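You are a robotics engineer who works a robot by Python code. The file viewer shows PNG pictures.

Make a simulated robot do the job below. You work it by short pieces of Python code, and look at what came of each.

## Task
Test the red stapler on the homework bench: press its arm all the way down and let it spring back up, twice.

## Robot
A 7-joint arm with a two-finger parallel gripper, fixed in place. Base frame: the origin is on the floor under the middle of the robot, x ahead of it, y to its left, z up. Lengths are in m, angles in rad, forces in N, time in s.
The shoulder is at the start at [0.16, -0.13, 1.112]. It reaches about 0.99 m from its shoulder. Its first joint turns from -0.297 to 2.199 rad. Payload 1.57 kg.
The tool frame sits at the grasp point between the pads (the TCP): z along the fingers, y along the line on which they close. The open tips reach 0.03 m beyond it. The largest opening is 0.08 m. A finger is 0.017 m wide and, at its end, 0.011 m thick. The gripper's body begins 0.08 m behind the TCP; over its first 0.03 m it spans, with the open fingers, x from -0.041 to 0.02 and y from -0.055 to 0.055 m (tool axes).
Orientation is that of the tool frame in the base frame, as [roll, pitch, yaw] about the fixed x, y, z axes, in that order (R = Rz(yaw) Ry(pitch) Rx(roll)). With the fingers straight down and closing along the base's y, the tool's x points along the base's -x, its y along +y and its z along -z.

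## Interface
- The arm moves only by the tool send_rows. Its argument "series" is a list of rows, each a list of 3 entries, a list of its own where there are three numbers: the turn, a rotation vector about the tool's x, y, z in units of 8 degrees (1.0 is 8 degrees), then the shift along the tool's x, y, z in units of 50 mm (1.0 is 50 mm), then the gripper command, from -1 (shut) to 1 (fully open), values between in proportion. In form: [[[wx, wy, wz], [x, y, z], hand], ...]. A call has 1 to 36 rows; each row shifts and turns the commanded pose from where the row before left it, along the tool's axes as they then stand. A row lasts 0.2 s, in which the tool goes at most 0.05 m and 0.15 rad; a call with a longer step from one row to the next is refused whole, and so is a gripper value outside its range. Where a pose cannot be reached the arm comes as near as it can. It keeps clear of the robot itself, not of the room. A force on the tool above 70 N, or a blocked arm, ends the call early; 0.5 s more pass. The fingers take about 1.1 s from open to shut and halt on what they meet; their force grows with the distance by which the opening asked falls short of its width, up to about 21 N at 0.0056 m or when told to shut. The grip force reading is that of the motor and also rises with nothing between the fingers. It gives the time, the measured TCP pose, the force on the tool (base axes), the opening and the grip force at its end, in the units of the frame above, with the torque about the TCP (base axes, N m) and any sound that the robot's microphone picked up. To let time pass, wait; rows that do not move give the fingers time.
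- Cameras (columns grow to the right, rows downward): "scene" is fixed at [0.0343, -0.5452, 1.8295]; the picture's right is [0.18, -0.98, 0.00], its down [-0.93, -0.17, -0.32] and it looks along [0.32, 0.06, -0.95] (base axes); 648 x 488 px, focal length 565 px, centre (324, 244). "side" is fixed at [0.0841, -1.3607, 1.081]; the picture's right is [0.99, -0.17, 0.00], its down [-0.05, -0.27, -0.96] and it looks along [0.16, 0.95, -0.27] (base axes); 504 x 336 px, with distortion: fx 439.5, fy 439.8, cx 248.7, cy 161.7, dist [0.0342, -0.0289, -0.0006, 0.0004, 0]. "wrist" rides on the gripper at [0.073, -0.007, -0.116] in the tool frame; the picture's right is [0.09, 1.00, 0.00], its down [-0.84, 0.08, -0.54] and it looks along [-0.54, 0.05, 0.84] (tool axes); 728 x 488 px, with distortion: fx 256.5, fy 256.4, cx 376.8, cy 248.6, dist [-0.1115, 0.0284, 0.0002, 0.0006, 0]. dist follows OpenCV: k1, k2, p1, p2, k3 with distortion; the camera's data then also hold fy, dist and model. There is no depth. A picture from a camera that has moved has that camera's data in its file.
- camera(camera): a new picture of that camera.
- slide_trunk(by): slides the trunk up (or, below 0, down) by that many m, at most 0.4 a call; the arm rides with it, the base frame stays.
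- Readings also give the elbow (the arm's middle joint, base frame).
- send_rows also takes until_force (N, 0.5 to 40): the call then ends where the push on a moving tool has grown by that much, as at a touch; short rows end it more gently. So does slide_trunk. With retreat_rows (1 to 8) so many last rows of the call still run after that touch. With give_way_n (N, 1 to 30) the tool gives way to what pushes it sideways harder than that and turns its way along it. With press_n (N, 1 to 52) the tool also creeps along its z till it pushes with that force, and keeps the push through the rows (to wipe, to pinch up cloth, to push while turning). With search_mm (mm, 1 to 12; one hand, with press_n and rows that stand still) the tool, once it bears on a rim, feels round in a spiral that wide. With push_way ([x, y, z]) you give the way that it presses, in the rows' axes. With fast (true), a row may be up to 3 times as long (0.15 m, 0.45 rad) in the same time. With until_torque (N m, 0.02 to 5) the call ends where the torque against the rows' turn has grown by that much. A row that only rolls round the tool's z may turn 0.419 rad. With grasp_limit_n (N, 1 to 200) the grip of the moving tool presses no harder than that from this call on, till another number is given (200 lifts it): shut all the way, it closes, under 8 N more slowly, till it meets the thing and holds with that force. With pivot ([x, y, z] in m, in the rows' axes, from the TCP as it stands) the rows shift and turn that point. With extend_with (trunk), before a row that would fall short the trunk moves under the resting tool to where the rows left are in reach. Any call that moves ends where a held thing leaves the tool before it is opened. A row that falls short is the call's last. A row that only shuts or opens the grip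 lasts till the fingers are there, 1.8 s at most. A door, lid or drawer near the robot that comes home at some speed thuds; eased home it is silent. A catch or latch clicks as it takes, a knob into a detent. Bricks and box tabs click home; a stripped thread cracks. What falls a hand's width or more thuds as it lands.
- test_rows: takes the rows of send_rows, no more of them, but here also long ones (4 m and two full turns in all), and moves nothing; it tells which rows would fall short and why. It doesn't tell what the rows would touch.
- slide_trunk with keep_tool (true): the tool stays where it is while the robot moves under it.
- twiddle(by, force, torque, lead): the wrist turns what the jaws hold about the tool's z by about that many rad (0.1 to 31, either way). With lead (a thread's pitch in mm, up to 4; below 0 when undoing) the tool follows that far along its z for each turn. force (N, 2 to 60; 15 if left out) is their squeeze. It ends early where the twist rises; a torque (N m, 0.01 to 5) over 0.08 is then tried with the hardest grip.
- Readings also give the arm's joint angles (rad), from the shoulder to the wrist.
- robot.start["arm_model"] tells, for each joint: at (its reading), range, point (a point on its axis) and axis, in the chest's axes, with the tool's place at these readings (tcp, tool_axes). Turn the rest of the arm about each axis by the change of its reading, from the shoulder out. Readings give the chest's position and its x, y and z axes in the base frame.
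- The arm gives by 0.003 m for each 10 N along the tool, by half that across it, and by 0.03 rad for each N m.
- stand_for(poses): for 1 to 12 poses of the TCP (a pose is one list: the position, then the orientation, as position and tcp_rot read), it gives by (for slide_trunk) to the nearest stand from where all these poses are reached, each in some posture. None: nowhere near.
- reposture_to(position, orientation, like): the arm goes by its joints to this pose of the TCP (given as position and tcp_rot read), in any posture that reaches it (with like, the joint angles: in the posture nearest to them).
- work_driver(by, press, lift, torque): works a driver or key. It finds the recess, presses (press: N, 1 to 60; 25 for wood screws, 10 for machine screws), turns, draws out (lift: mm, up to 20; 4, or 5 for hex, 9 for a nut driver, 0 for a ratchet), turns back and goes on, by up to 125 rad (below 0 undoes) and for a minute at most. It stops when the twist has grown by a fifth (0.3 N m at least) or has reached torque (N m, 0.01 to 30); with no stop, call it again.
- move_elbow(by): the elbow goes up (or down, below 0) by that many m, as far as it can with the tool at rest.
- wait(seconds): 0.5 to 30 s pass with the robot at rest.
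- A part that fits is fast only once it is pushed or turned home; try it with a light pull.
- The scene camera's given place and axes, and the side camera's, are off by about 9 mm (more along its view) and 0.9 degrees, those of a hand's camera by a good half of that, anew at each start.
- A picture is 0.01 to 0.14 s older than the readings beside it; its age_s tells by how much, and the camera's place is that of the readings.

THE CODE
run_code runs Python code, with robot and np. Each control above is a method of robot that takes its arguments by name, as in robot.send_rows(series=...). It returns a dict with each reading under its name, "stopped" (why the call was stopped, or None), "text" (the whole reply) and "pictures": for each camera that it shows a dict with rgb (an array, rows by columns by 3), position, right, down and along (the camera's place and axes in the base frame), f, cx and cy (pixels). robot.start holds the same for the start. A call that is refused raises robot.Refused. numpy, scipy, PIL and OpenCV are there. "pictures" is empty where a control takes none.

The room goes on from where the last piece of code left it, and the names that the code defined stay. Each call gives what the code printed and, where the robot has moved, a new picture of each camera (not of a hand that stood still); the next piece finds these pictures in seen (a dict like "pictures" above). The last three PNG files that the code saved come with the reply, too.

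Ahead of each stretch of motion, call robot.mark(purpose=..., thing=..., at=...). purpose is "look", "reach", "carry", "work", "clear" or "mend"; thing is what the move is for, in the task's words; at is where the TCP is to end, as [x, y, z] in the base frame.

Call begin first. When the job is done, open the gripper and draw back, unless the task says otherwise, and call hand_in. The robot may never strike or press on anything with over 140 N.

Request:
begin()

```text
The code runs in /workdir/runs/start0.
time_s: 0.0
position: [0.5128, -0.0245, 1.0546]
tcp_rot: [3.141, 0.0, -3.141]
force: [0.3, -0.6, 0.1]
ft_torque: [0.0, 0.0, 0.01]
finger_gap: 0.0801
gripper_force: 0.0
joint angles: [0.257, 0.148, 0.586, 2.241, -0.115, 0.78, 0.408]
elbow: [0.2522, -0.1305, 1.5042]
trunk travel left (down, up): [-0.687, 0.103]
chest position: [0.1612, -0.0007, 1.1118]
chest axes: [[1.0, 0.0004, -0.0004], [-0.0004, 1.0, -0.0002], [0.0004, 0.0002, 1.0]]
at 0 s; pictures: scene, wrist, side
```

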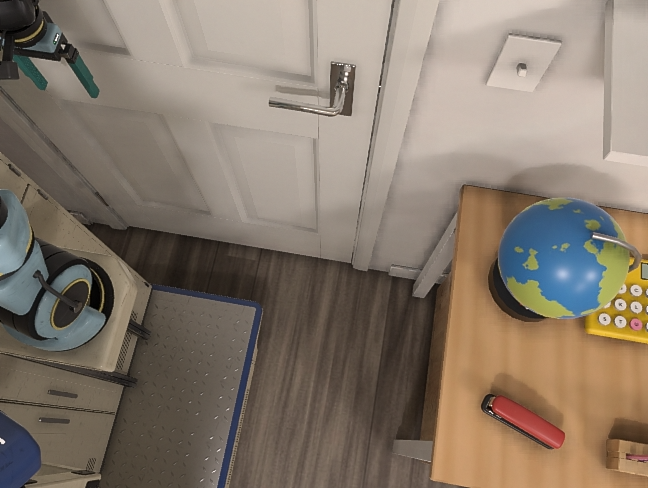

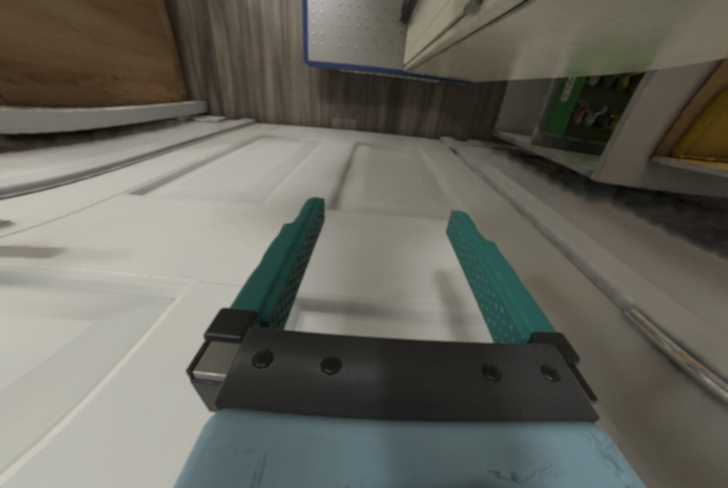

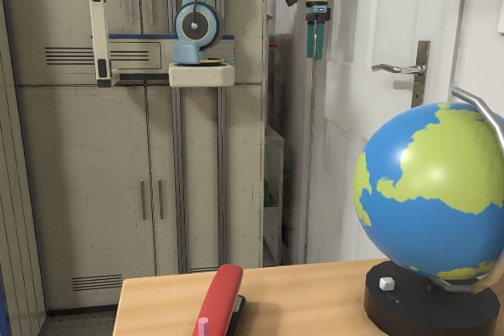

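```python
from PIL import Image
import cv2
S=robot.start
print(S.keys())
print(S['arm_model'])
for k,p in S['pictures'].items():
    print(k,{a:b for a,b in p.items() if a!='rgb'})
def crop(p,box,name,s=6):
    im=Image.fromarray(p['rgb']).crop(box); im=im.resize((im.width*s,im.height*s),Image.BICUBIC); im.save(name)
crop(S['pictures']['scene'],(460,370,648,488),'a.png',6)
crop(S['pictures']['side'],(150,236,300,336),'b.png',7)
```

```text
dict_keys(['stopped', 'text', 'time_s', 'position', 'tcp_rot', 'force', 'ft_torque', 'finger_gap', 'gripper_force', 'joint angles', 'elbow', 'trunk travel left (down, up)', 'chest position', 'chest axes', 'pictures', 'arm_model'])
{'at': [0.25621, 0.148, 0.58678, 2.24135, -0.11589, 0.77964, 0.40788], 'range': [[-0.2618, 2.16421], [-0.31416, 2.70526], [-2.56563, 2.56563], [0.03491, 2.56563], [-2.86234, 2.86234], [-2.00713, 2.00713], [-3.00197, 3.00197]], 'point': [[-0.0004, -0.1302, -0.0996], [-0.0004, -0.1303, 0.0004], [0.0168, -0.1348, 0.12], [0.0935, -0.1327, 0.3941], [0.1944, -0.0939, 0.3401], [0.3512, -0.026, 0.1675], [0.3512, -0.026, 0.0975]], 'axis': [[0.0004, 0.0002, -1.0], [0.2534, 0.9674, 0.0003], [0.1423, -0.0376, 0.9891], [-0.3188, 0.9443, 0.0818], [0.6457, 0.2795, -0.7106], [-0.3969, 0.9179, 0.0004], [0.0005, 0.0007, -1.0]], 'slides': [False, False, False, False, False, False, False], 'tcp': [0.3513, -0.0259, -0.0575], 'tool_axes': [[-1.0, -0.0003, -0.0005], [-0.0003, 1.0, 0.0007], [0.0005, 0.0007, -1.0]]}
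scene {'position': array([ 0.0343, -0.5452,  1.8295]), 'right': array([ 0.1783, -0.984 ,  0.    ]), 'down': array([-0.9314, -0.1688, -0.3224]), 'along': array([ 0.3172,  0.0575, -0.9466]), 'f': 564.6, 'cx': 324.0, 'cy': 244.0, 'age_s': 0.033}
wrist {'position': array([ 0.439 , -0.0314,  1.1692]), 'right': array([-0.0932,  0.9957, -0.0017]), 'down': array([0.8376, 0.0794, 0.5405]), 'along': array([ 0.5383,  0.049 , -0.8414]), 'f': 256.5, 'cx': 376.8, 'cy': 248.6, 'fy': 256.4, 'dist': array([-0.1115,  0.0284,  0.0002,  0.0006,  0.    ]), 'model': 'radial', 'age_s': 0.037}
side {'position': array([ 0.0841, -1.3607,  1.081 ]), 'right': array([ 0.9855, -0.1698,  0.    ]), 'down': array([-0.046 , -0.2668, -0.9627]), 'along': array([ 0.1634,  0.9487, -0.2707]), 'f': 439.5, 'cx': 248.7, 'cy': 161.7, 'fy': 439.8, 'dist': array([ 0.0342, -0.0289, -0.0006,  0.0004,  0.    ]), 'model': 'radial', 'age_s': 0.051}
at 0 s; pictures: a.png, b.png
```

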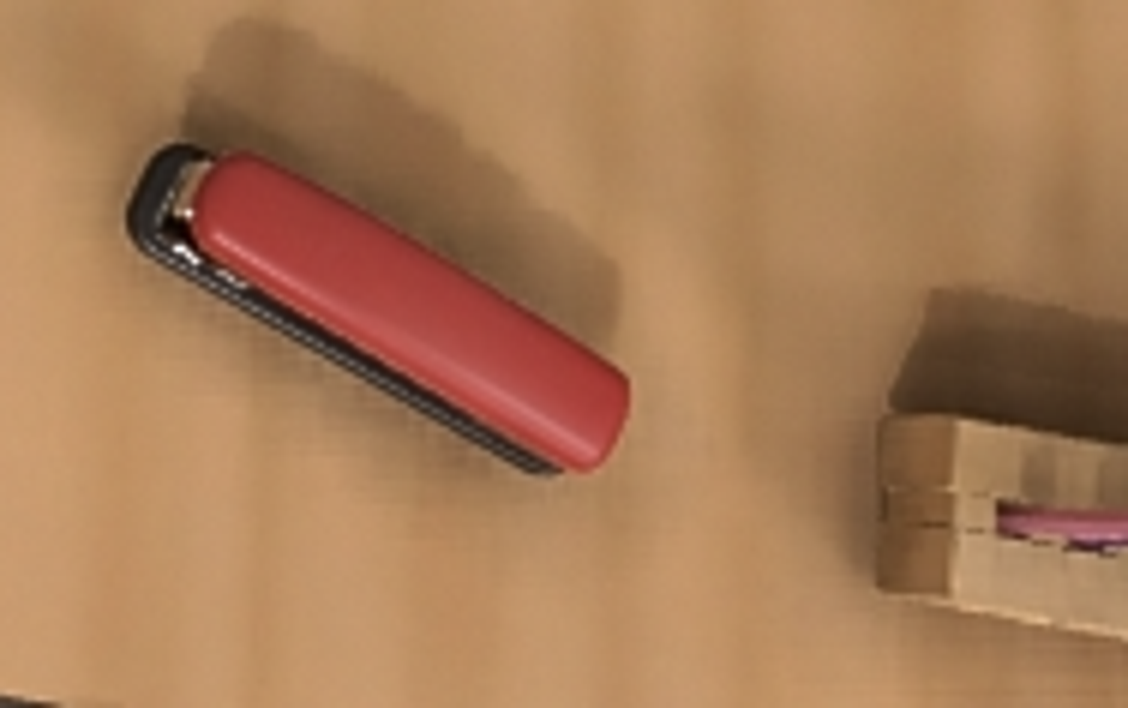

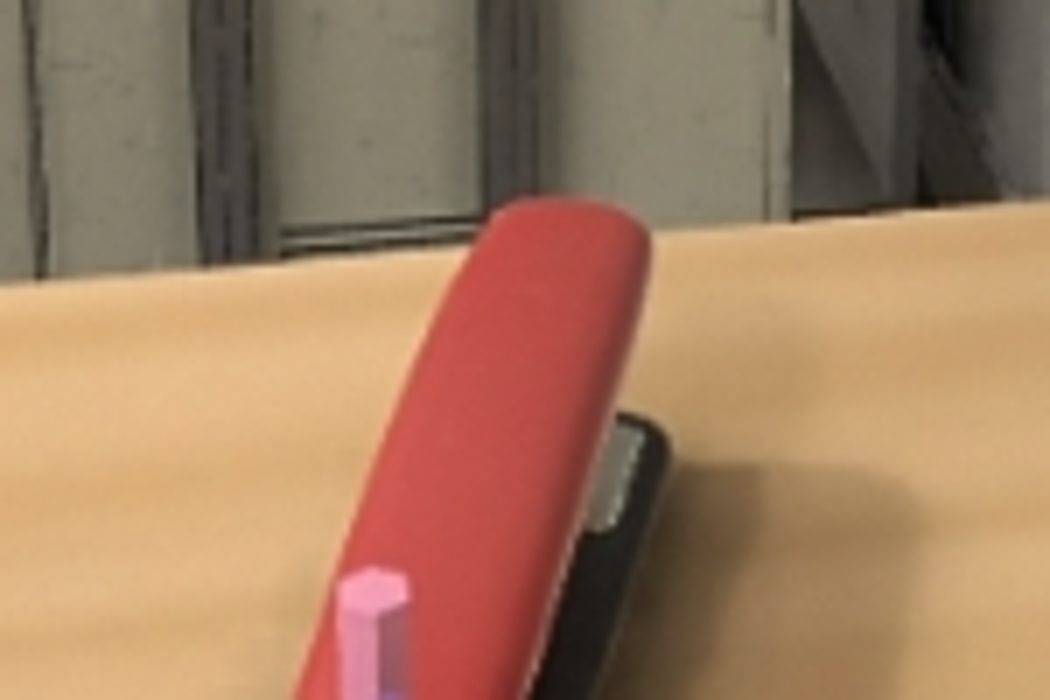

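```python
def ray(p,u,v):
    K=np.array([[p['f'],0,p['cx']],[0,p.get('fy',p['f']),p['cy']],[0,0,1.]])
    d=np.array(p.get('dist',np.zeros(5)),float)
    n=cv2.undistortPointsIter(np.array([[[u,v]]],float),K,d,None,None,(3,100,1e-9))[0,0]
    r=n[0]*np.array(p['right'])+n[1]*np.array(p['down'])+np.array(p['along'])
    return np.array(p['position']),r/np.linalg.norm(r)
def tri(*rs):
    A=np.zeros((3,3));b=np.zeros(3)
    for o,d in rs:
        M=np.eye(3)-np.outer(d,d);A+=M;b+=M@o
    x=np.linalg.solve(A,b)
    return x.round(4),[round(float(np.linalg.norm(np.cross(x-o,d))),4) for o,d in rs]
def onz(p,u,v,z):
    o,d=ray(p,u,v);return (o+d*(z-o[2])/d[2]).round(4)
def proj(p,X):
    X=np.array(X,float)-p['position'];c=np.array([X@p['right'],X@p['down'],X@p['along']])
    K=np.array([[p['f'],0,p['cx']],[0,p.get('fy',p['f']),p['cy']],[0,0,1.]])
    return cv2.projectPoints(c[None],np.zeros(3),np.zeros(3),K,np.array(p.get('dist',np.zeros(5)),float))[0][0,0].round(1)
sc=S['pictures']['scene'];sd=S['pictures']['side']
print('corner',tri(ray(sc,432,481),ray(sd,124,279)))
print('nose',tri(ray(sc,460+215/6,370+195/6),ray(sd,150+570/7,236+203/7)))
print('base corner',tri(ray(sc,460+175/6,370+148/6),ray(sd,150+655/7,236+425/7)))
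print('globe',tri(ray(sc,564,258),ray(sd,444,190)))
for z in (.72,.75,.78,.8):print(z,onz(sc,460+215/6,370+195/6,z),onz(sc,460+610/6,370+425/6,z))
print(proj(sc,[.5128,-.0245-.045,1.0246]),proj(sc,[.5128,-.0245+.045,1.0246]),proj(sd,[.5128,-.0245-.045,1.0246]),proj(sd,[.5128,-.0245+.045,1.0246]))
crop(sc,(0,0,648,488),'a.png',2);crop(sd,(0,0,504,336),'b.png',3)
```

```text
corner (array([-0.003 , -0.7491,  0.7332]), [0.0029, 0.0029])
nose (array([ 0.1479, -0.8359,  0.7888]), [0.0032, 0.0032])
base corner (array([ 0.1646, -0.8362,  0.7394]), [0.0027, 0.0027])
globe (array([ 0.3981, -0.9024,  0.9018]), [0.0044, 0.0044])
0.72 [ 0.152  -0.8548  0.72  ] [ 0.1051 -0.9806  0.72  ]
0.75 [ 0.1488 -0.8464  0.75  ] [ 0.1032 -0.9688  0.75  ]
0.78 [ 0.1456 -0.838   0.78  ] [ 0.1012 -0.957   0.78  ]
0.8 [ 0.1435 -0.8324  0.8   ] [ 0.1    -0.9492  0.8   ]
[94.3 84.1] [42.8 75.9] [317.1  57.3] [308.1  56.2]
at 0 s; pictures: a.png, b.png
```

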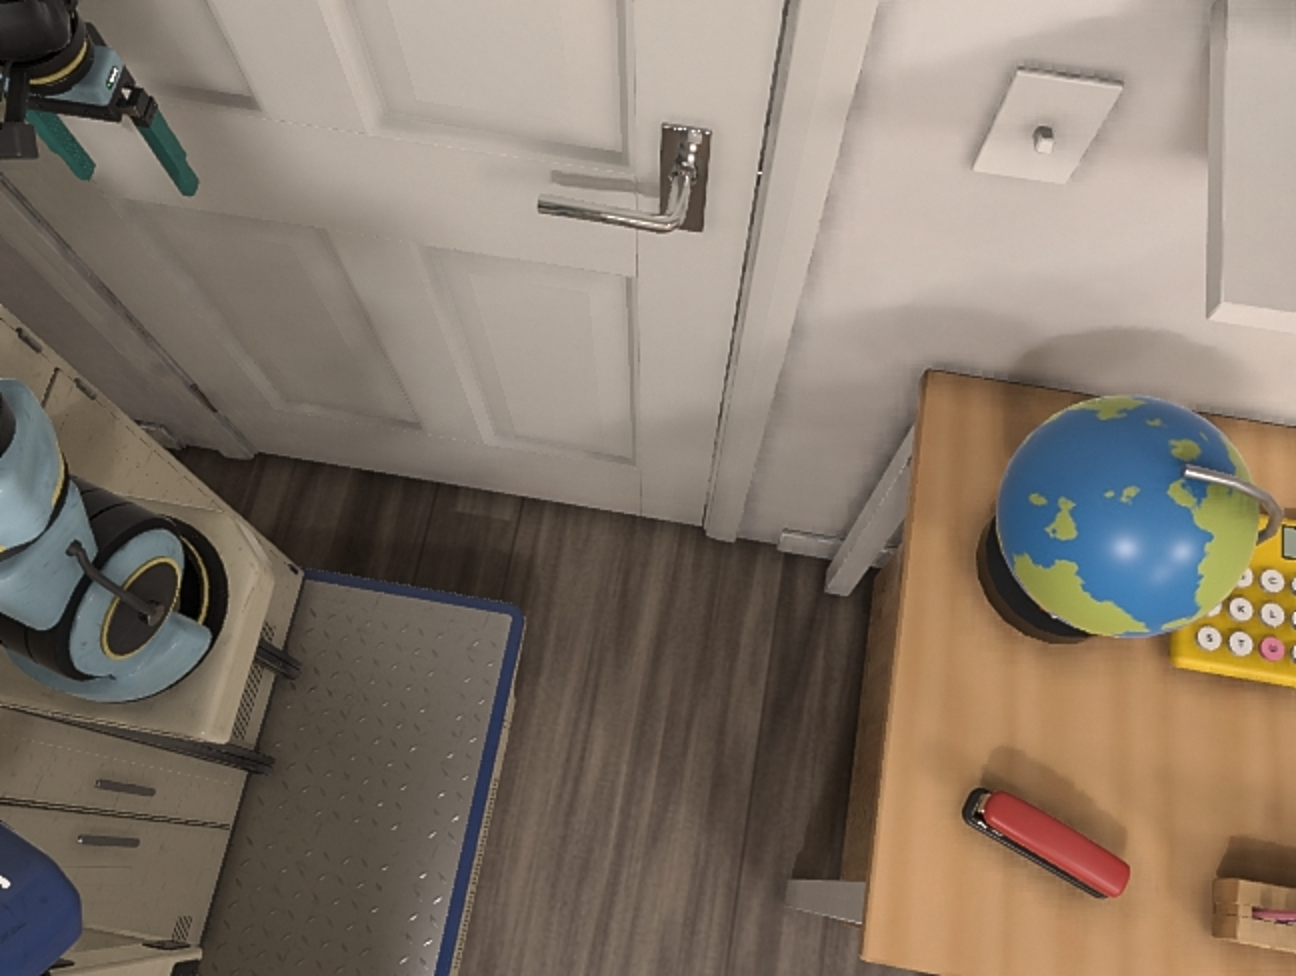

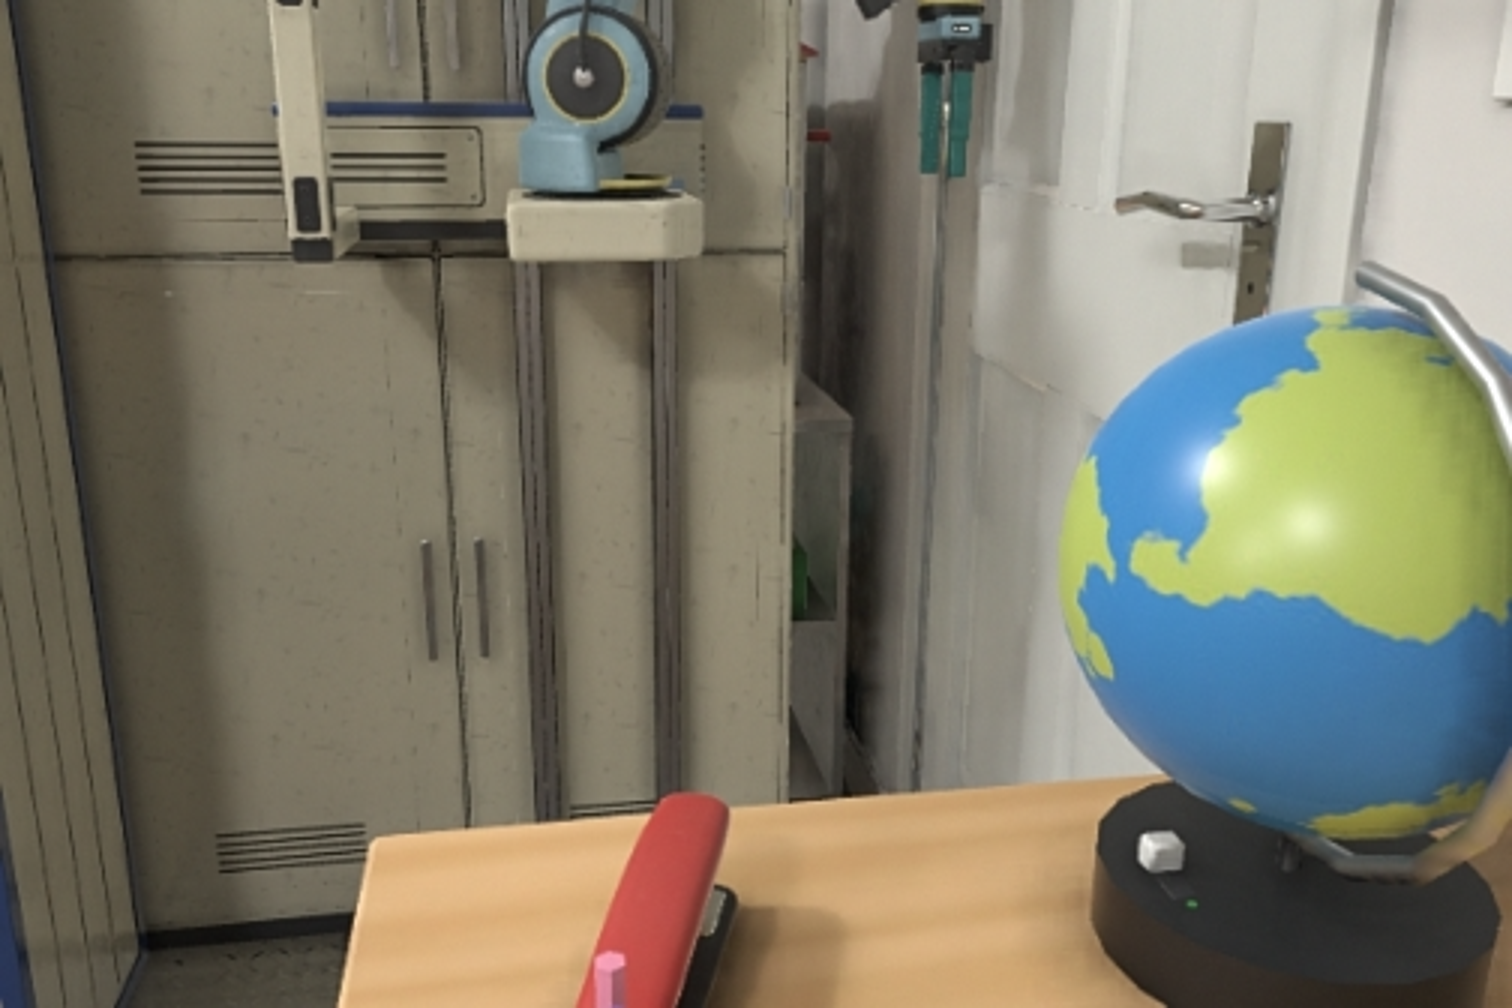

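```python
from scipy.spatial.transform import Rotation as Rot
print('handle',tri(ray(sc,270,103),ray(sd,372,68)))
def Rof(r): return Rot.from_euler('xyz',r['tcp_rot'])
def mkrows(p0,R0,poses):
    rows=[];p=np.array(p0,float);R=R0
    for q,Q,h in poses:
        rows.append([((R.inv()*Q).as_rotvec()/np.radians(8)).tolist(),(R.inv().apply(np.array(q)-p)/.05).tolist(),float(h)])
        p=np.array(q,float);R=Q
    return rows
p0=np.array(S['position']);R0=Rof(S)
Rdown=Rot.from_matrix(np.diag([-1.,1,-1]))
p1=np.array([.150,-.842,.89]);yaw=np.radians(-110)
c1=np.array([.47,-.36,1.055]);c2=np.array([.22,-.70,1.0])
N=28
ts=np.linspace(0,1,400)
B=np.array([(1-t)**3*p0+3*(1-t)**2*t*c1+3*(1-t)*t*t*c2+t**3*p1 for t in ts])
L=np.r_[0,np.cumsum(np.linalg.norm(np.diff(B,axis=0),axis=1))]
w=np.minimum(1,np.minimum((np.arange(N)+.7)/4,(N-np.arange(N)-.4)/6));s=np.cumsum(w)/w.sum()
poses=[(np.array([np.interp(a*L[-1],L,B[:,i]) for i in range(3)]),Rot.from_euler('z',yaw*a)*Rdown,max(-1,1-2*a/.7)) for a in s]
rows=mkrows(p0,R0,poses)
print(L[-1],max(np.linalg.norm(r[1]) for r in rows))
print(robot.test_rows(series=rows)['text'])
print(robot.test_rows(series=rows+[[[0,0,0],[-.3,0,2.2],-1]])['text'])
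e=poses[-1][1].as_euler('xyz').tolist()
print(robot.stand_for(poses=[[.15,-.842,.89]+e,[.142,-.855,.78]+e])['text'])
```

```text
handle (array([ 0.5452, -0.3632,  1.0093]), [0.0059, 0.0059])
0.9247836967226868 0.793790722619939
every row is in reach
every row is in reach
by: -0.1
at 0 s; pictures: scene, wrist, side
```

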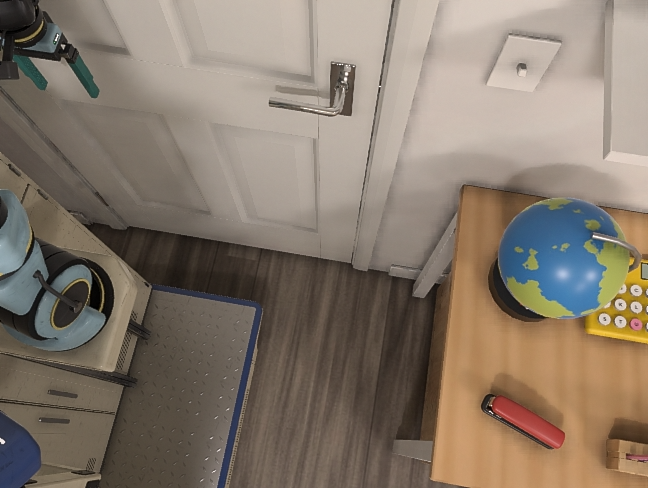

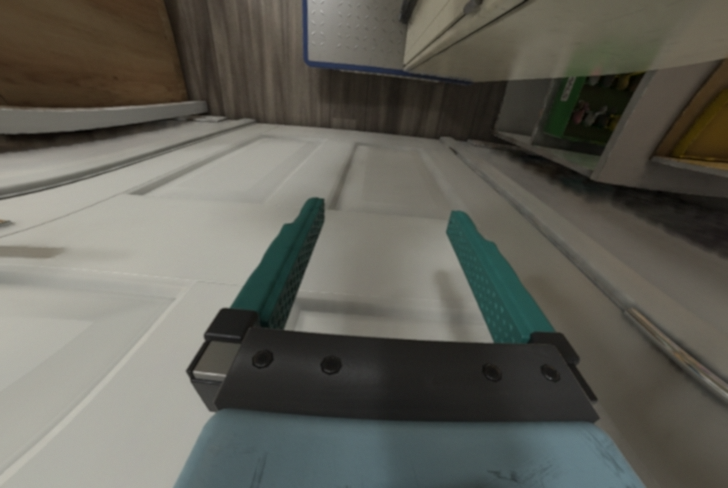

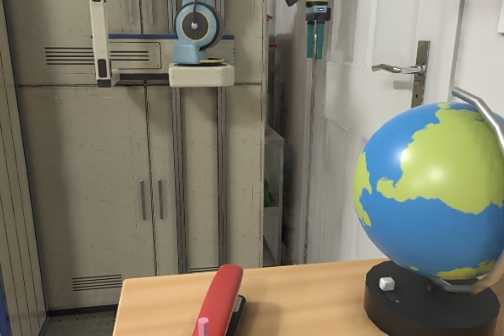

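```python
robot.mark(purpose="reach",thing="red stapler",at=p1.tolist())
r=robot.send_rows(series=rows)
print(r['text'])
```

```text
time_s: 6.5
position: [0.1503, -0.8431, 0.8904]
tcp_rot: [-3.141, -0.004, 1.225]
force: [0.1, 0.6, -0.1]
ft_torque: [0.0, 0.0, 0.0]
finger_gap: 0.0
gripper_force: 15.9
joint angles: [1.47, 1.14, -0.276, 0.941, 0.283, 1.096, 0.197]
elbow: [0.1909, -0.5113, 1.2469]
joints allow a turn about the tool's z of: [2.967, -3.665]
trunk travel left (down, up): [-0.687, 0.103]
chest position: [0.1608, -0.0002, 1.1117]
chest axes: [[1.0, 0.0, -0.0002], [0.0, 1.0, 0.0007], [0.0002, -0.0007, 1.0]]
at 6 s; pictures: scene, wrist, side
```

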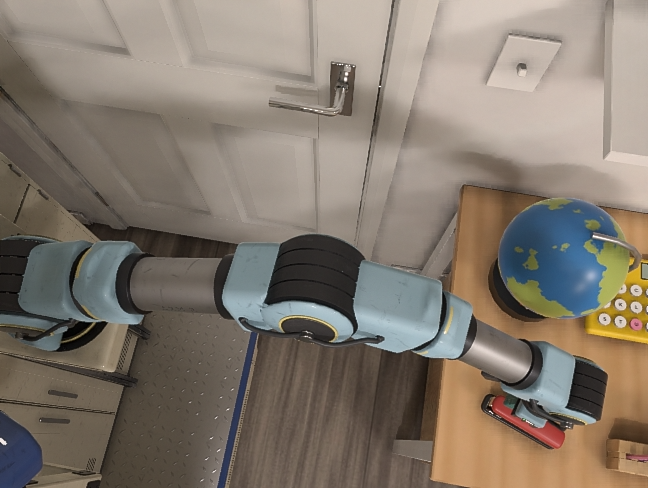

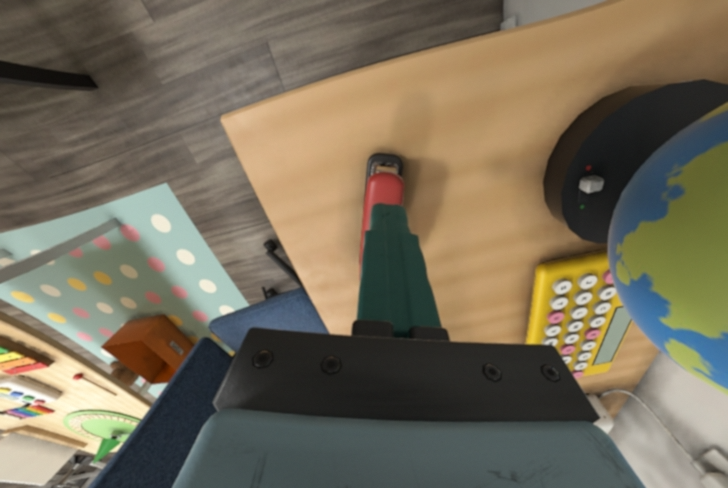

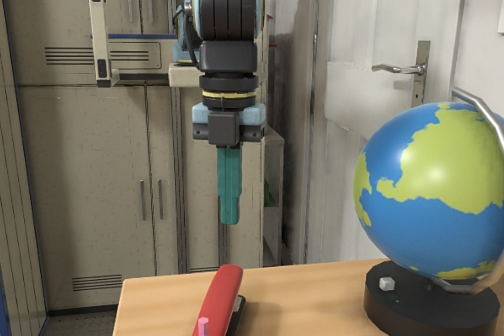

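```python
H=dict(seen);wr=H['wrist'];sd2=H['side']
crop(wr,(335,135,435,235),'a.png',10);crop(sd2,(180,196,290,336),'b.png',7)
tip=np.array(r['position'])+Rof(r).apply([0,0,.03])
print(tip,proj(sd2,tip),proj(wr,tip),proj(wr,tip+Rof(r).apply([.0085,0,0])),wr['position'])
print('corner',tri(ray(wr,221,117),ray(sd,124,279)))
```

```text
[ 0.15032395 -0.84298108  0.86040025] [231.  217.5] [377.6 220.9] [378.9 208.4] [ 0.1678 -0.7732  1.0045]
corner (array([ 0.005 , -0.7507,  0.7306]), [0.0059, 0.0059])
at 6 s; pictures: a.png, b.png
```

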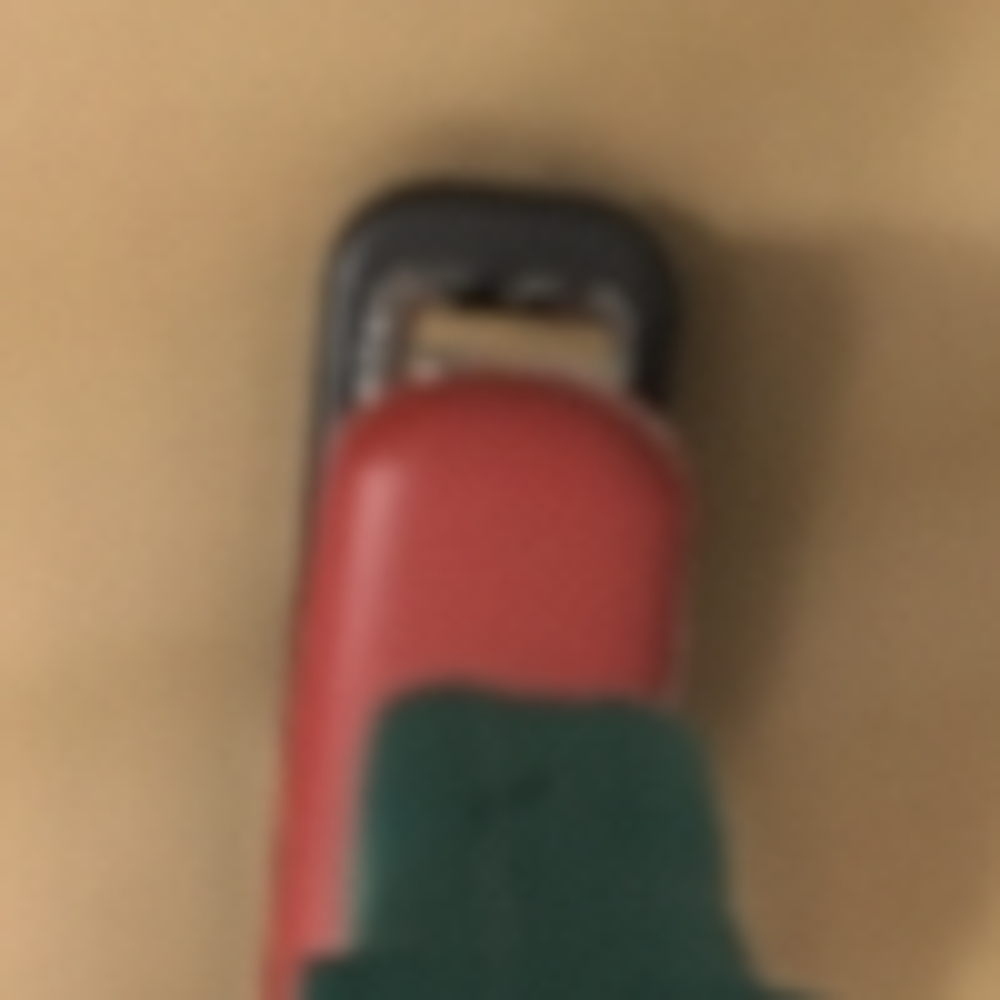

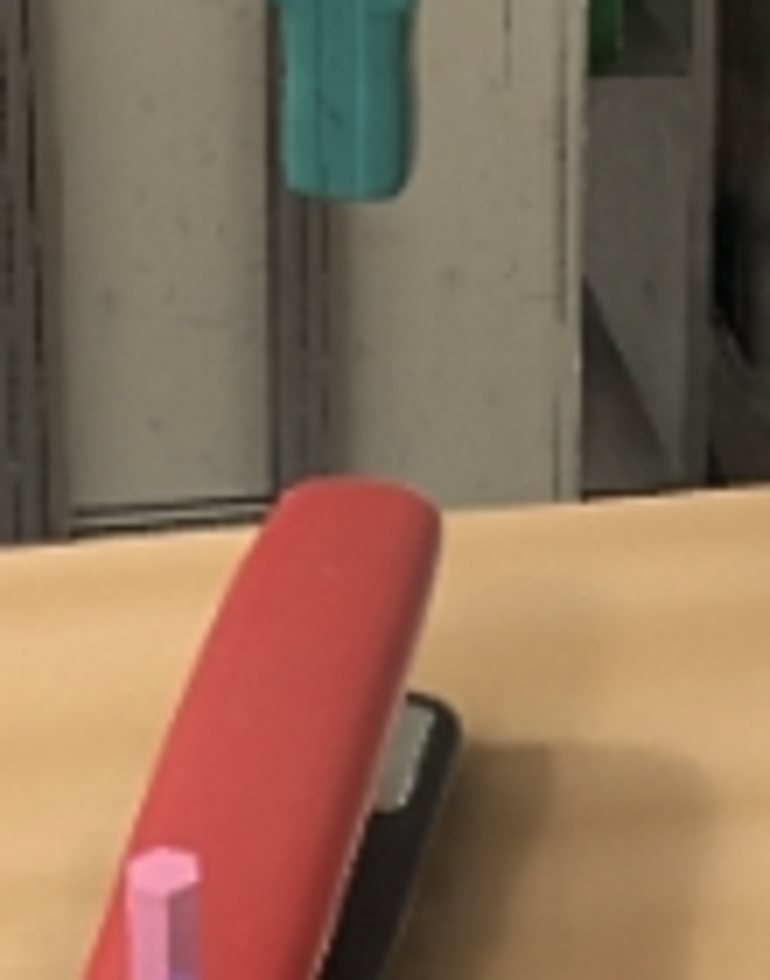

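```python
from scipy.optimize import least_squares
def adj(p,x):
    q=dict(p);Q=Rot.from_rotvec(x[3:6])
    q['position']=p['position']+x[:3]
    for k in('right','down','along'):q[k]=Q.apply(p[k])
    return q
def pj(p,X):
    X=np.array(X,float)-p['position'];c=np.array([X@p['right'],X@p['down'],X@p['along']])
    K=np.array([[p['f'],0,p['cx']],[0,p.get('fy',p['f']),p['cy']],[0,0,1.]])
    return cv2.projectPoints(c[None],np.zeros(3),np.zeros(3),K,np.array(p.get('dist',np.zeros(5)),float))[0][0,0]
P=np.array(r['position']);Rr=Rof(r)
T=lambda v:P+Rr.apply(v)
T0=lambda v:p0+R0.apply(v)
known=[(0,T0([.006,-.0455,.03]),(94.5,97)),(0,T0([.006,.0455,.03]),(42,89.5)),
(1,T0([0,-.0455,.03]),(319,58.7)),(1,T0([0,.0455,.03]),(309.5,57.7)),(1,T([-.007,0,.03]),(228.8,224.3)),
(2,T([.0075,0,.03]),(388.7,204.2)),(2,T([.0075,-.04,.03]),(324.5,198.5)),(2,T([.0075,.04,.03]),(451,210))]
pts={'corner':([0,-.75,.73],[(0,(432,480.5)),(1,(124,279)),(2,(221,117))]),
'nose':([.148,-.836,.79],[(0,(495,402)),(1,(231.7,264.6)),(2,(386.3,174.5))]),
'btn':([.33,-.87,.77],[(1,(387,281)),(2,(592,184))]),
'led':([.33,-.89,.77],[(1,(397.3,301.3)),(2,(583,207))]),
'basec':([.165,-.836,.74],[(0,(489,394.5)),(1,(244,296.5)),(2,(400.5,157))])}
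names=list(pts)
def res(x):
    C=[adj(c,x[6*i:6*i+6]) for i,c in enumerate((sc,sd,wr))];o=[]
    for i,(a,b) in enumerate(((.006,.009),(.006,.009),(.0035,.0055))):o+=list(x[6*i:6*i+3]/a)+list(x[6*i+3:6*i+6]/b)
    for c,X,uv in known:o+=list((pj(C[c],X)-uv)/1.)
    for j,n in enumerate(names):
        for c,uv in pts[n][1]:o+=list((pj(C[c],x[18+3*j:21+3*j])-uv)/1.3)
    return np.array(o)
f=least_squares(res,np.r_[np.zeros(18),np.concatenate([pts[n][0] for n in names])])
print(f.fun.round(1));cov=np.sqrt(np.diag(np.linalg.inv(f.jac.T@f.jac)))
for j,n in enumerate(names):print(n,f.x[18+3*j:21+3*j].round(4),cov[18+3*j:21+3*j].round(4))
C=[adj(c,f.x[6*i:6*i+6]) for i,c in enumerate((sc,sd,wr))]
nz=f.x[23]
print('wrist mid',onz(C[2],385,190,nz-.003),onz(C[2],383.7,203,nz-.005))
print('rear',onz(C[0],460+610/6,370+425/6,nz-.02))
print('side',onz(C[1],180+335/7,196+570/7,nz-.003))
```

```text
[ 0.1 -0.2  1.7  0.2 -0.9 -0.5  0.5  1.   0.3 -0.  -0.6  0.5 -1.7  0.
  1.7  0.2  0.6 -0.1 -0.6 -0.   0.2 -0.5 -0.4  0.2 -0.  -0.1 -0.  -0.8
 -0.1 -0.   0.2  0.4 -0.3 -0.1  0.5 -0.3  0.6  0.7 -0.8 -0.1  0.2  0.2
  0.2 -0.  -0.  -0.1 -0.6  0.5  0.5  0.1  0.2 -0.1 -0.2 -0.  -0.1  0.5
  0.1 -0.   0.2 -0. ]
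corner [ 0.0044 -0.7511  0.7376] [0.0017 0.0015 0.0027]
nose [ 0.1533 -0.8361  0.7957] [0.001  0.0012 0.0021]
btn [ 0.3429 -0.8926  0.7864] [0.002  0.0016 0.0022]
led [ 0.3441 -0.9214  0.777 ] [0.0021 0.0018 0.0022]
basec [ 0.1696 -0.8366  0.7469] [0.0012 0.0013 0.0024]
wrist mid [ 0.1488 -0.8504  0.7927] [ 0.1446 -0.8629  0.7907]
rear [ 0.1097 -0.9629  0.7757]
side [ 0.1447 -0.8622  0.7927]
at 6 s; pictures: none, as the robot has not moved
```

```python
Rp=poses[-1][1];pp=np.array([.1477,-.8528])
robot.mark(purpose="reach",thing="red stapler",at=[*pp,.836])
a=np.array(r['position']);b=np.r_[pp,.836]
r=robot.send_rows(series=mkrows(a,Rof(r),[(np.r_[a[:2]+(b-a)[:2]*u,a[2]+(b-a)[2]*t],Rp,-1) for u,t in((.4,.25),(.8,.6),(1,.87),(1,1))]))
print(r['text'])
robot.mark(purpose="work",thing="red stapler's arm",at=[*pp,.80])
r=robot.send_rows(series=[[[0,0,0],[0,0,.06],-1]]*17,until_force=30)
print(r['text'])
crop(robot.camera(camera='side')['pictures']['side'],(180,196,290,336),'b.png',7)
```

```text
time_s: 7.7
position: [0.1465, -0.8528, 0.835]
tcp_rot: [3.137, 0.002, 1.216]
force: [-0.4, -0.3, -0.8]
ft_torque: [0.04, 0.0, -0.01]
finger_gap: 0.0
gripper_force: 16.5
joint angles: [1.487, 1.246, -0.265, 0.869, 0.293, 1.051, 0.204]
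elbow: [0.1817, -0.5227, 1.2047]
joints allow a turn about the tool's z of: [2.967, -3.665]
trunk travel left (down, up): [-0.687, 0.103]
chest position: [0.1608, -0.0003, 1.1117]
chest axes: [[1.0, 0.0, -0.0002], [0.0, 1.0, 0.0008], [0.0002, -0.0008, 1.0]]
time_s: 10.9
position: [0.1461, -0.8521, 0.8129]
tcp_rot: [3.138, 0.002, 1.216]
force: [-0.2, 4.0, 5.4]
ft_torque: [0.05, 0.03, -0.02]
finger_gap: 0.0
gripper_force: 16.5
joint angles: [1.489, 1.285, -0.26, 0.852, 0.295, 1.03, 0.208]
elbow: [0.1831, -0.5274, 1.1897]
joints allow a turn about the tool's z of: [2.967, -3.665]
trunk travel left (down, up): [-0.687, 0.103]
chest position: [0.1608, 0.0, 1.1115]
chest axes: [[1.0, -0.0001, -0.0002], [0.0001, 1.0, 0.0005], [0.0002, -0.0005, 1.0]]
heard: thud
stopped in row 13: the force on the tool changed by as much as was asked; the commanded pose now lies on the row's line, as far along as the tool got
at 11 s; pictures: scene, wrist, side, b.png
```

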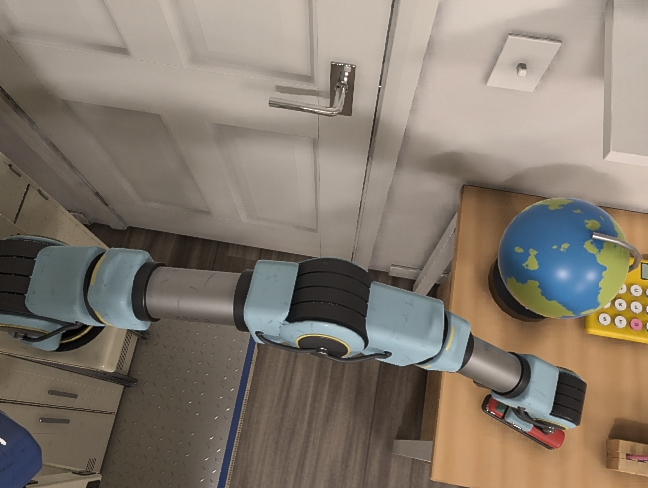

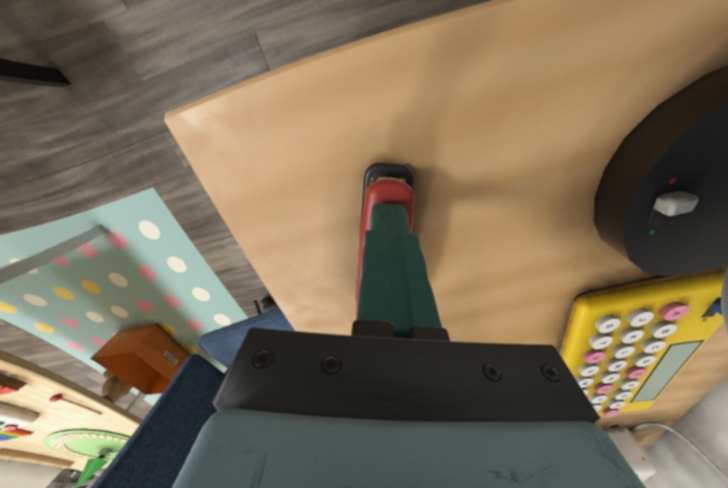

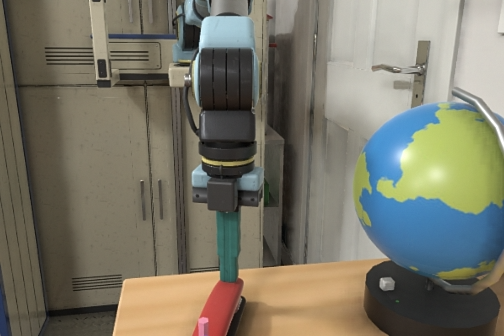

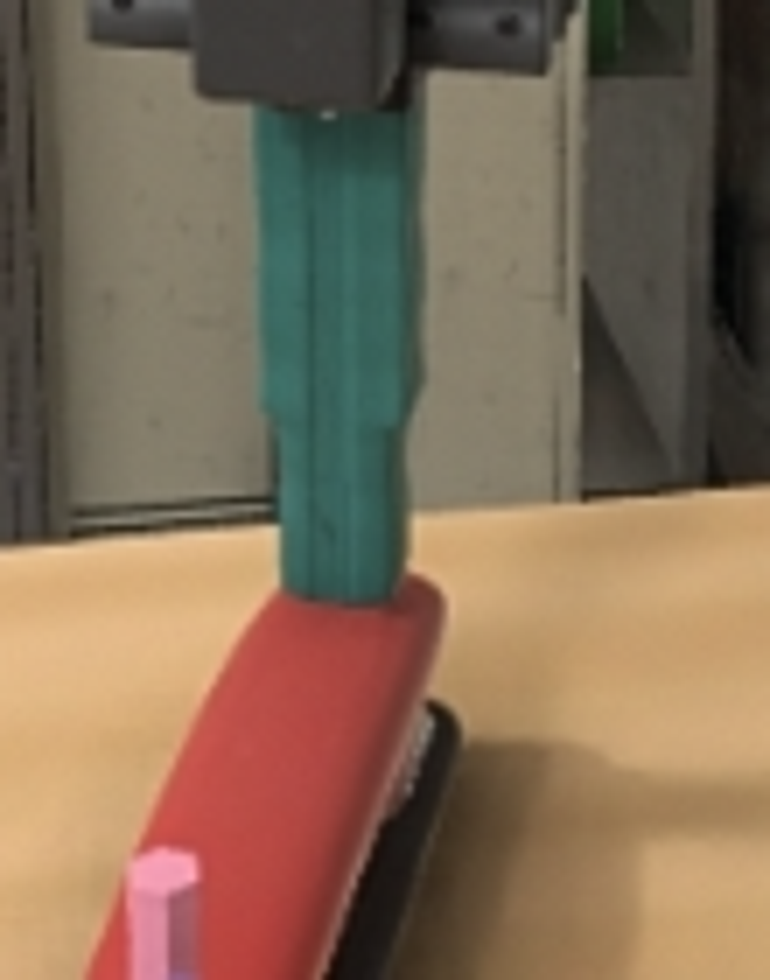

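```python
robot.mark(purpose="work",thing="red stapler's arm",at=[.1465,-.8525,.81])
r=robot.send_rows(series=[[[0,0,0],[0,0,0],-1]]*6,press_n=42)
print(r['text'])
crop(robot.camera(camera='side')['pictures']['side'],(180,196,290,336),'b.png',7)
crop(robot.camera(camera='wrist')['pictures']['wrist'],(335,145,435,245),'a.png',8)
```

```text
time_s: 12.2
position: [0.1462, -0.8515, 0.813]
tcp_rot: [3.134, 0.011, 1.217]
force: [2.3, 14.7, 42.4]
mean force: [1.97, 11.29, 29.59]
ft_torque: [0.04, 0.06, 0.0]
finger_gap: 0.0
gripper_force: 16.5
joint angles: [1.491, 1.288, -0.258, 0.852, 0.295, 1.018, 0.206]
elbow: [0.1838, -0.5277, 1.1854]
joints allow a turn about the tool's z of: [2.967, -3.491]
trunk travel left (down, up): [-0.687, 0.103]
chest position: [0.1601, 0.0019, 1.1132]
chest axes: [[1.0, 0.0, 0.0], [0.0, 1.0, -0.0013], [0.0, 0.0013, 1.0]]
at 12 s; pictures: scene, wrist, side, b.png, a.png
```

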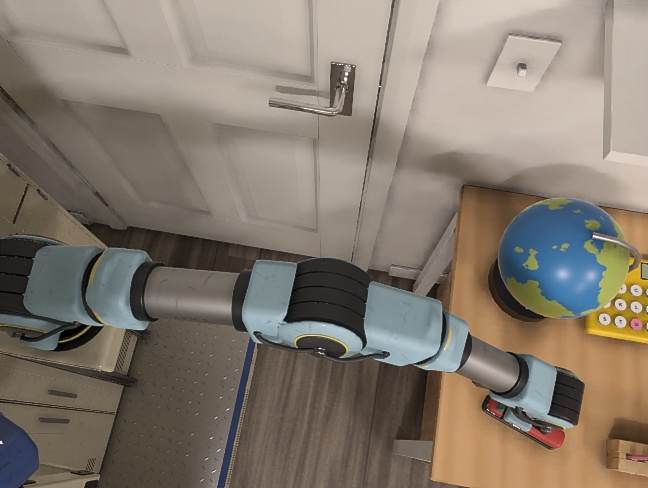

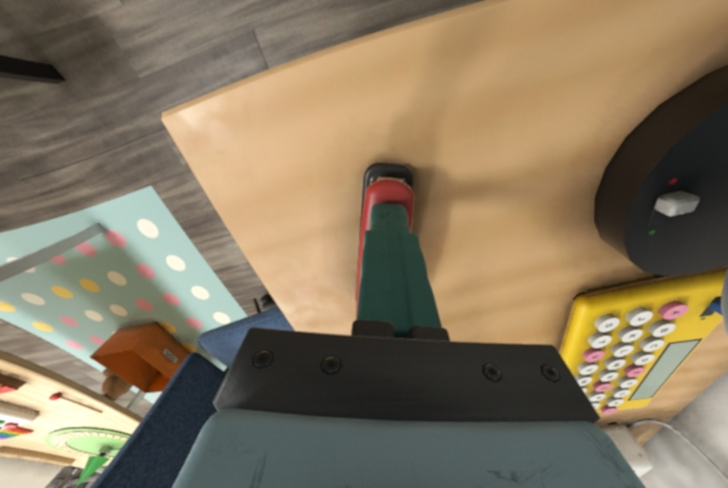

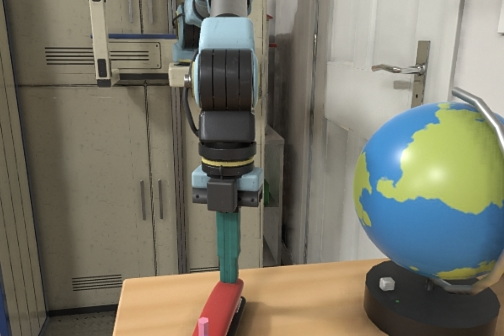

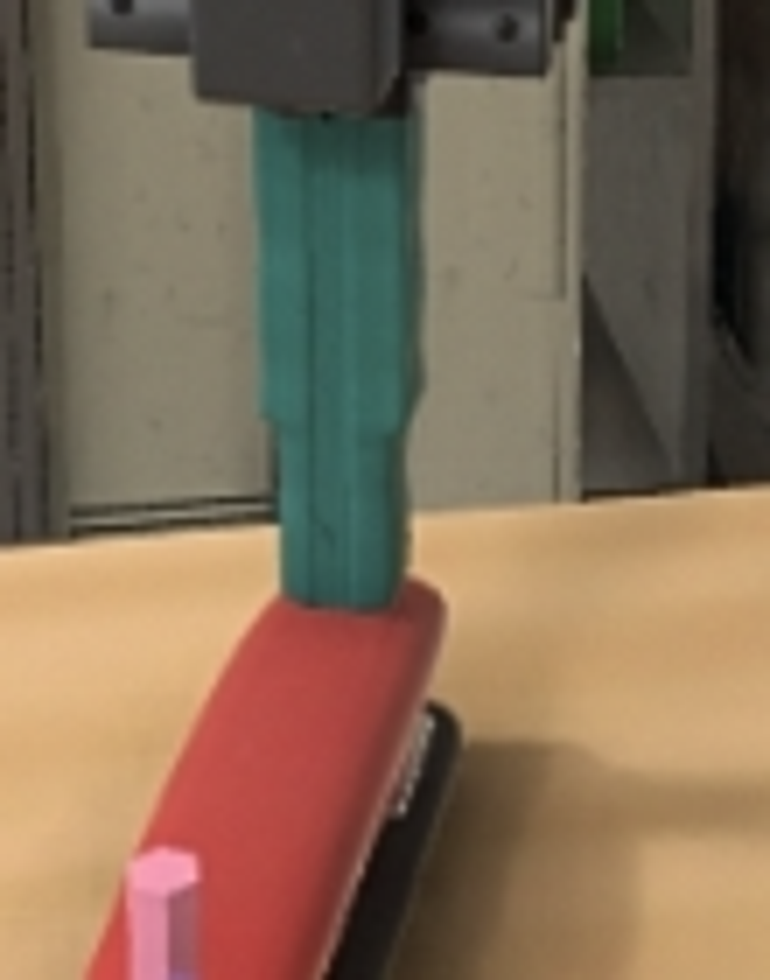

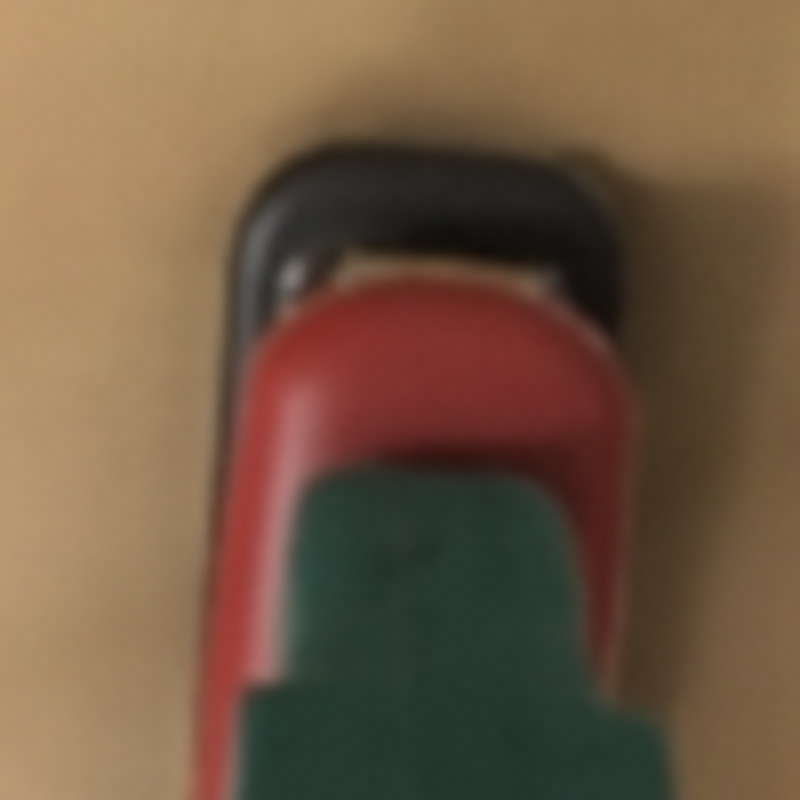

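```python
robot.mark(purpose="work",thing="red stapler's arm",at=[.1465,-.8525,.835])
r=robot.send_rows(series=[[[0,0,0],[0,0,-d/50],-1] for d in (9,10,10,6)])
print(r['text'])
crop(robot.camera(camera='side')['pictures']['side'],(180,196,290,336),'b.png',7)
```

```text
time_s: 13.4
position: [0.1456, -0.853, 0.8258]
tcp_rot: [3.135, 0.005, 1.216]
force: [-0.4, 0.0, 1.7]
ft_torque: [-0.02, -0.02, 0.0]
finger_gap: 0.0
gripper_force: 16.1
joint angles: [1.489, 1.258, -0.26, 0.867, 0.29, 1.038, 0.206]
elbow: [0.186, -0.5237, 1.1978]
joints allow a turn about the tool's z of: [2.967, -3.665]
trunk travel left (down, up): [-0.687, 0.103]
chest position: [0.1605, -0.0012, 1.1118]
chest axes: [[1.0, 0.0, -0.0002], [0.0, 1.0, 0.0007], [0.0002, -0.0007, 1.0]]
at 13 s; pictures: scene, wrist, side, b.png
```

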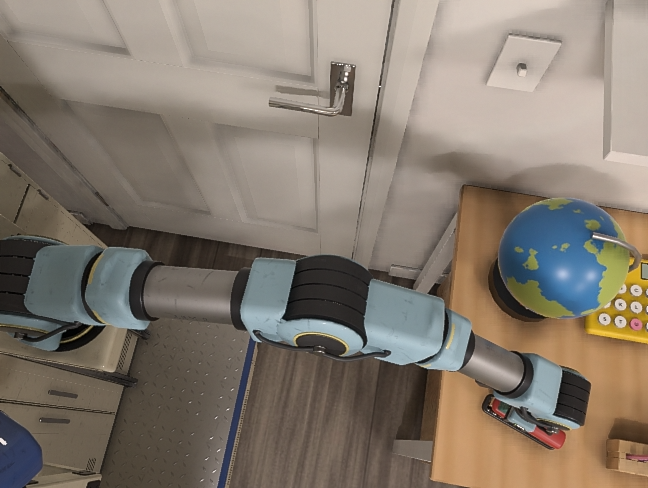

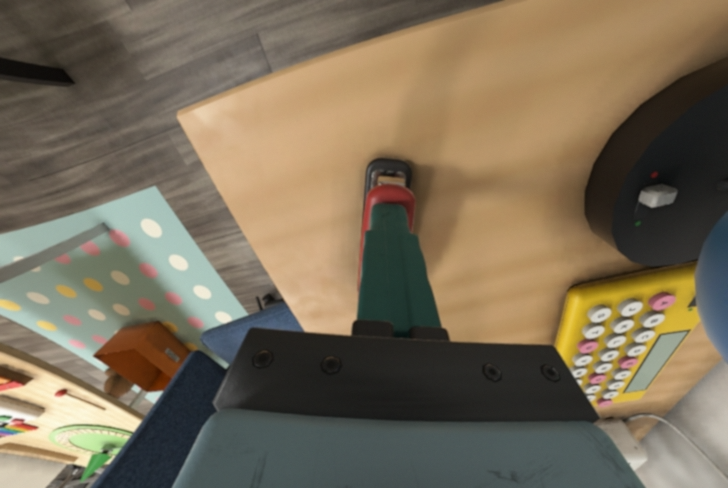

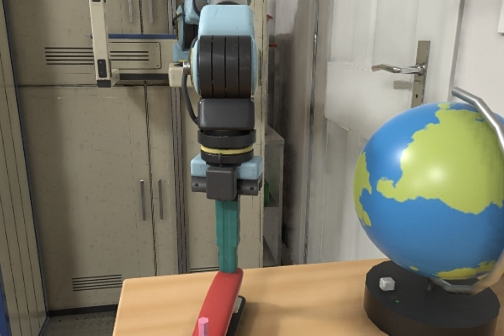

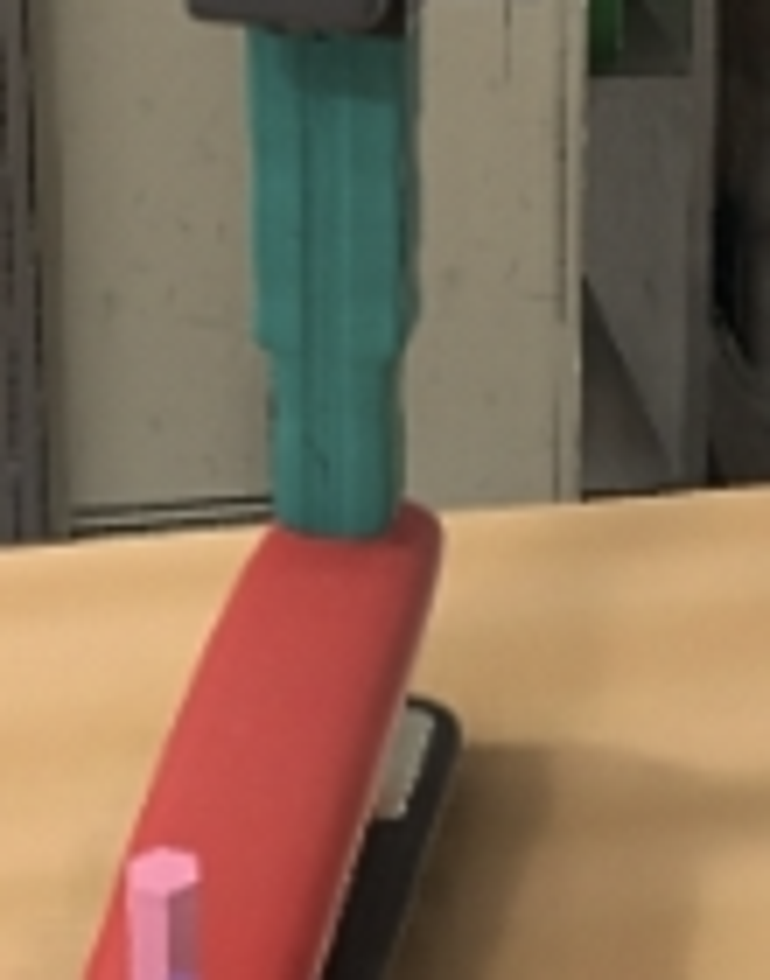

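```python
robot.mark(purpose="work",thing="red stapler's arm",at=[.147,-.853,.838])
r=robot.send_rows(series=[[[0,0,0],[0,.015,-d/50],-1] for d in (7,5)])
print(r['text'])
crop(robot.camera(camera='side')['pictures']['side'],(180,196,290,336),'a.png',7)
if r['force'][2]<1.2 and r['position'][2]>.834:
    robot.mark(purpose="work",thing="red stapler's arm",at=[.147,-.8525,.812])
    r=robot.send_rows(series=[[[0,0,0],[0,0,d/50],-1] for d in (5,6,6,5,4,4,4,4,4,3)])
    print(r['text'])
    crop(robot.camera(camera='side')['pictures']['side'],(180,196,290,336),'b.png',7)
```

```text
time_s: 14.3
position: [0.1467, -0.8543, 0.839]
tcp_rot: [3.137, 0.005, 1.216]
force: [-0.5, -0.1, 0.6]
ft_torque: [-0.03, 0.02, -0.01]
finger_gap: 0.0
gripper_force: 16.4
joint angles: [1.487, 1.243, -0.262, 0.864, 0.288, 1.056, 0.209]
elbow: [0.1866, -0.5239, 1.204]
joints allow a turn about the tool's z of: [2.967, -3.665]
trunk travel left (down, up): [-0.687, 0.103]
chest position: [0.1605, -0.0011, 1.1118]
chest axes: [[1.0, 0.0, -0.0002], [0.0, 1.0, 0.0008], [0.0002, -0.0008, 1.0]]
time_s: 16.5
position: [0.1488, -0.8534, 0.812]
tcp_rot: [3.135, 0.009, 1.217]
force: [1.0, 15.5, 39.7]
ft_torque: [0.12, 0.11, -0.05]
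finger_gap: 0.0
gripper_force: 16.4
joint angles: [1.489, 1.29, -0.257, 0.846, 0.29, 1.023, 0.213]
elbow: [0.1834, -0.5286, 1.1889]
joints allow a turn about the tool's z of: [2.967, -3.491]
trunk travel left (down, up): [-0.687, 0.103]
chest position: [0.1606, 0.0016, 1.1121]
chest axes: [[1.0, 0.0, 0.0], [0.0, 1.0, -0.0012], [0.0, 0.0012, 1.0]]
heard: thud
at 17 s; pictures: scene, wrist, side, a.png, b.png
```

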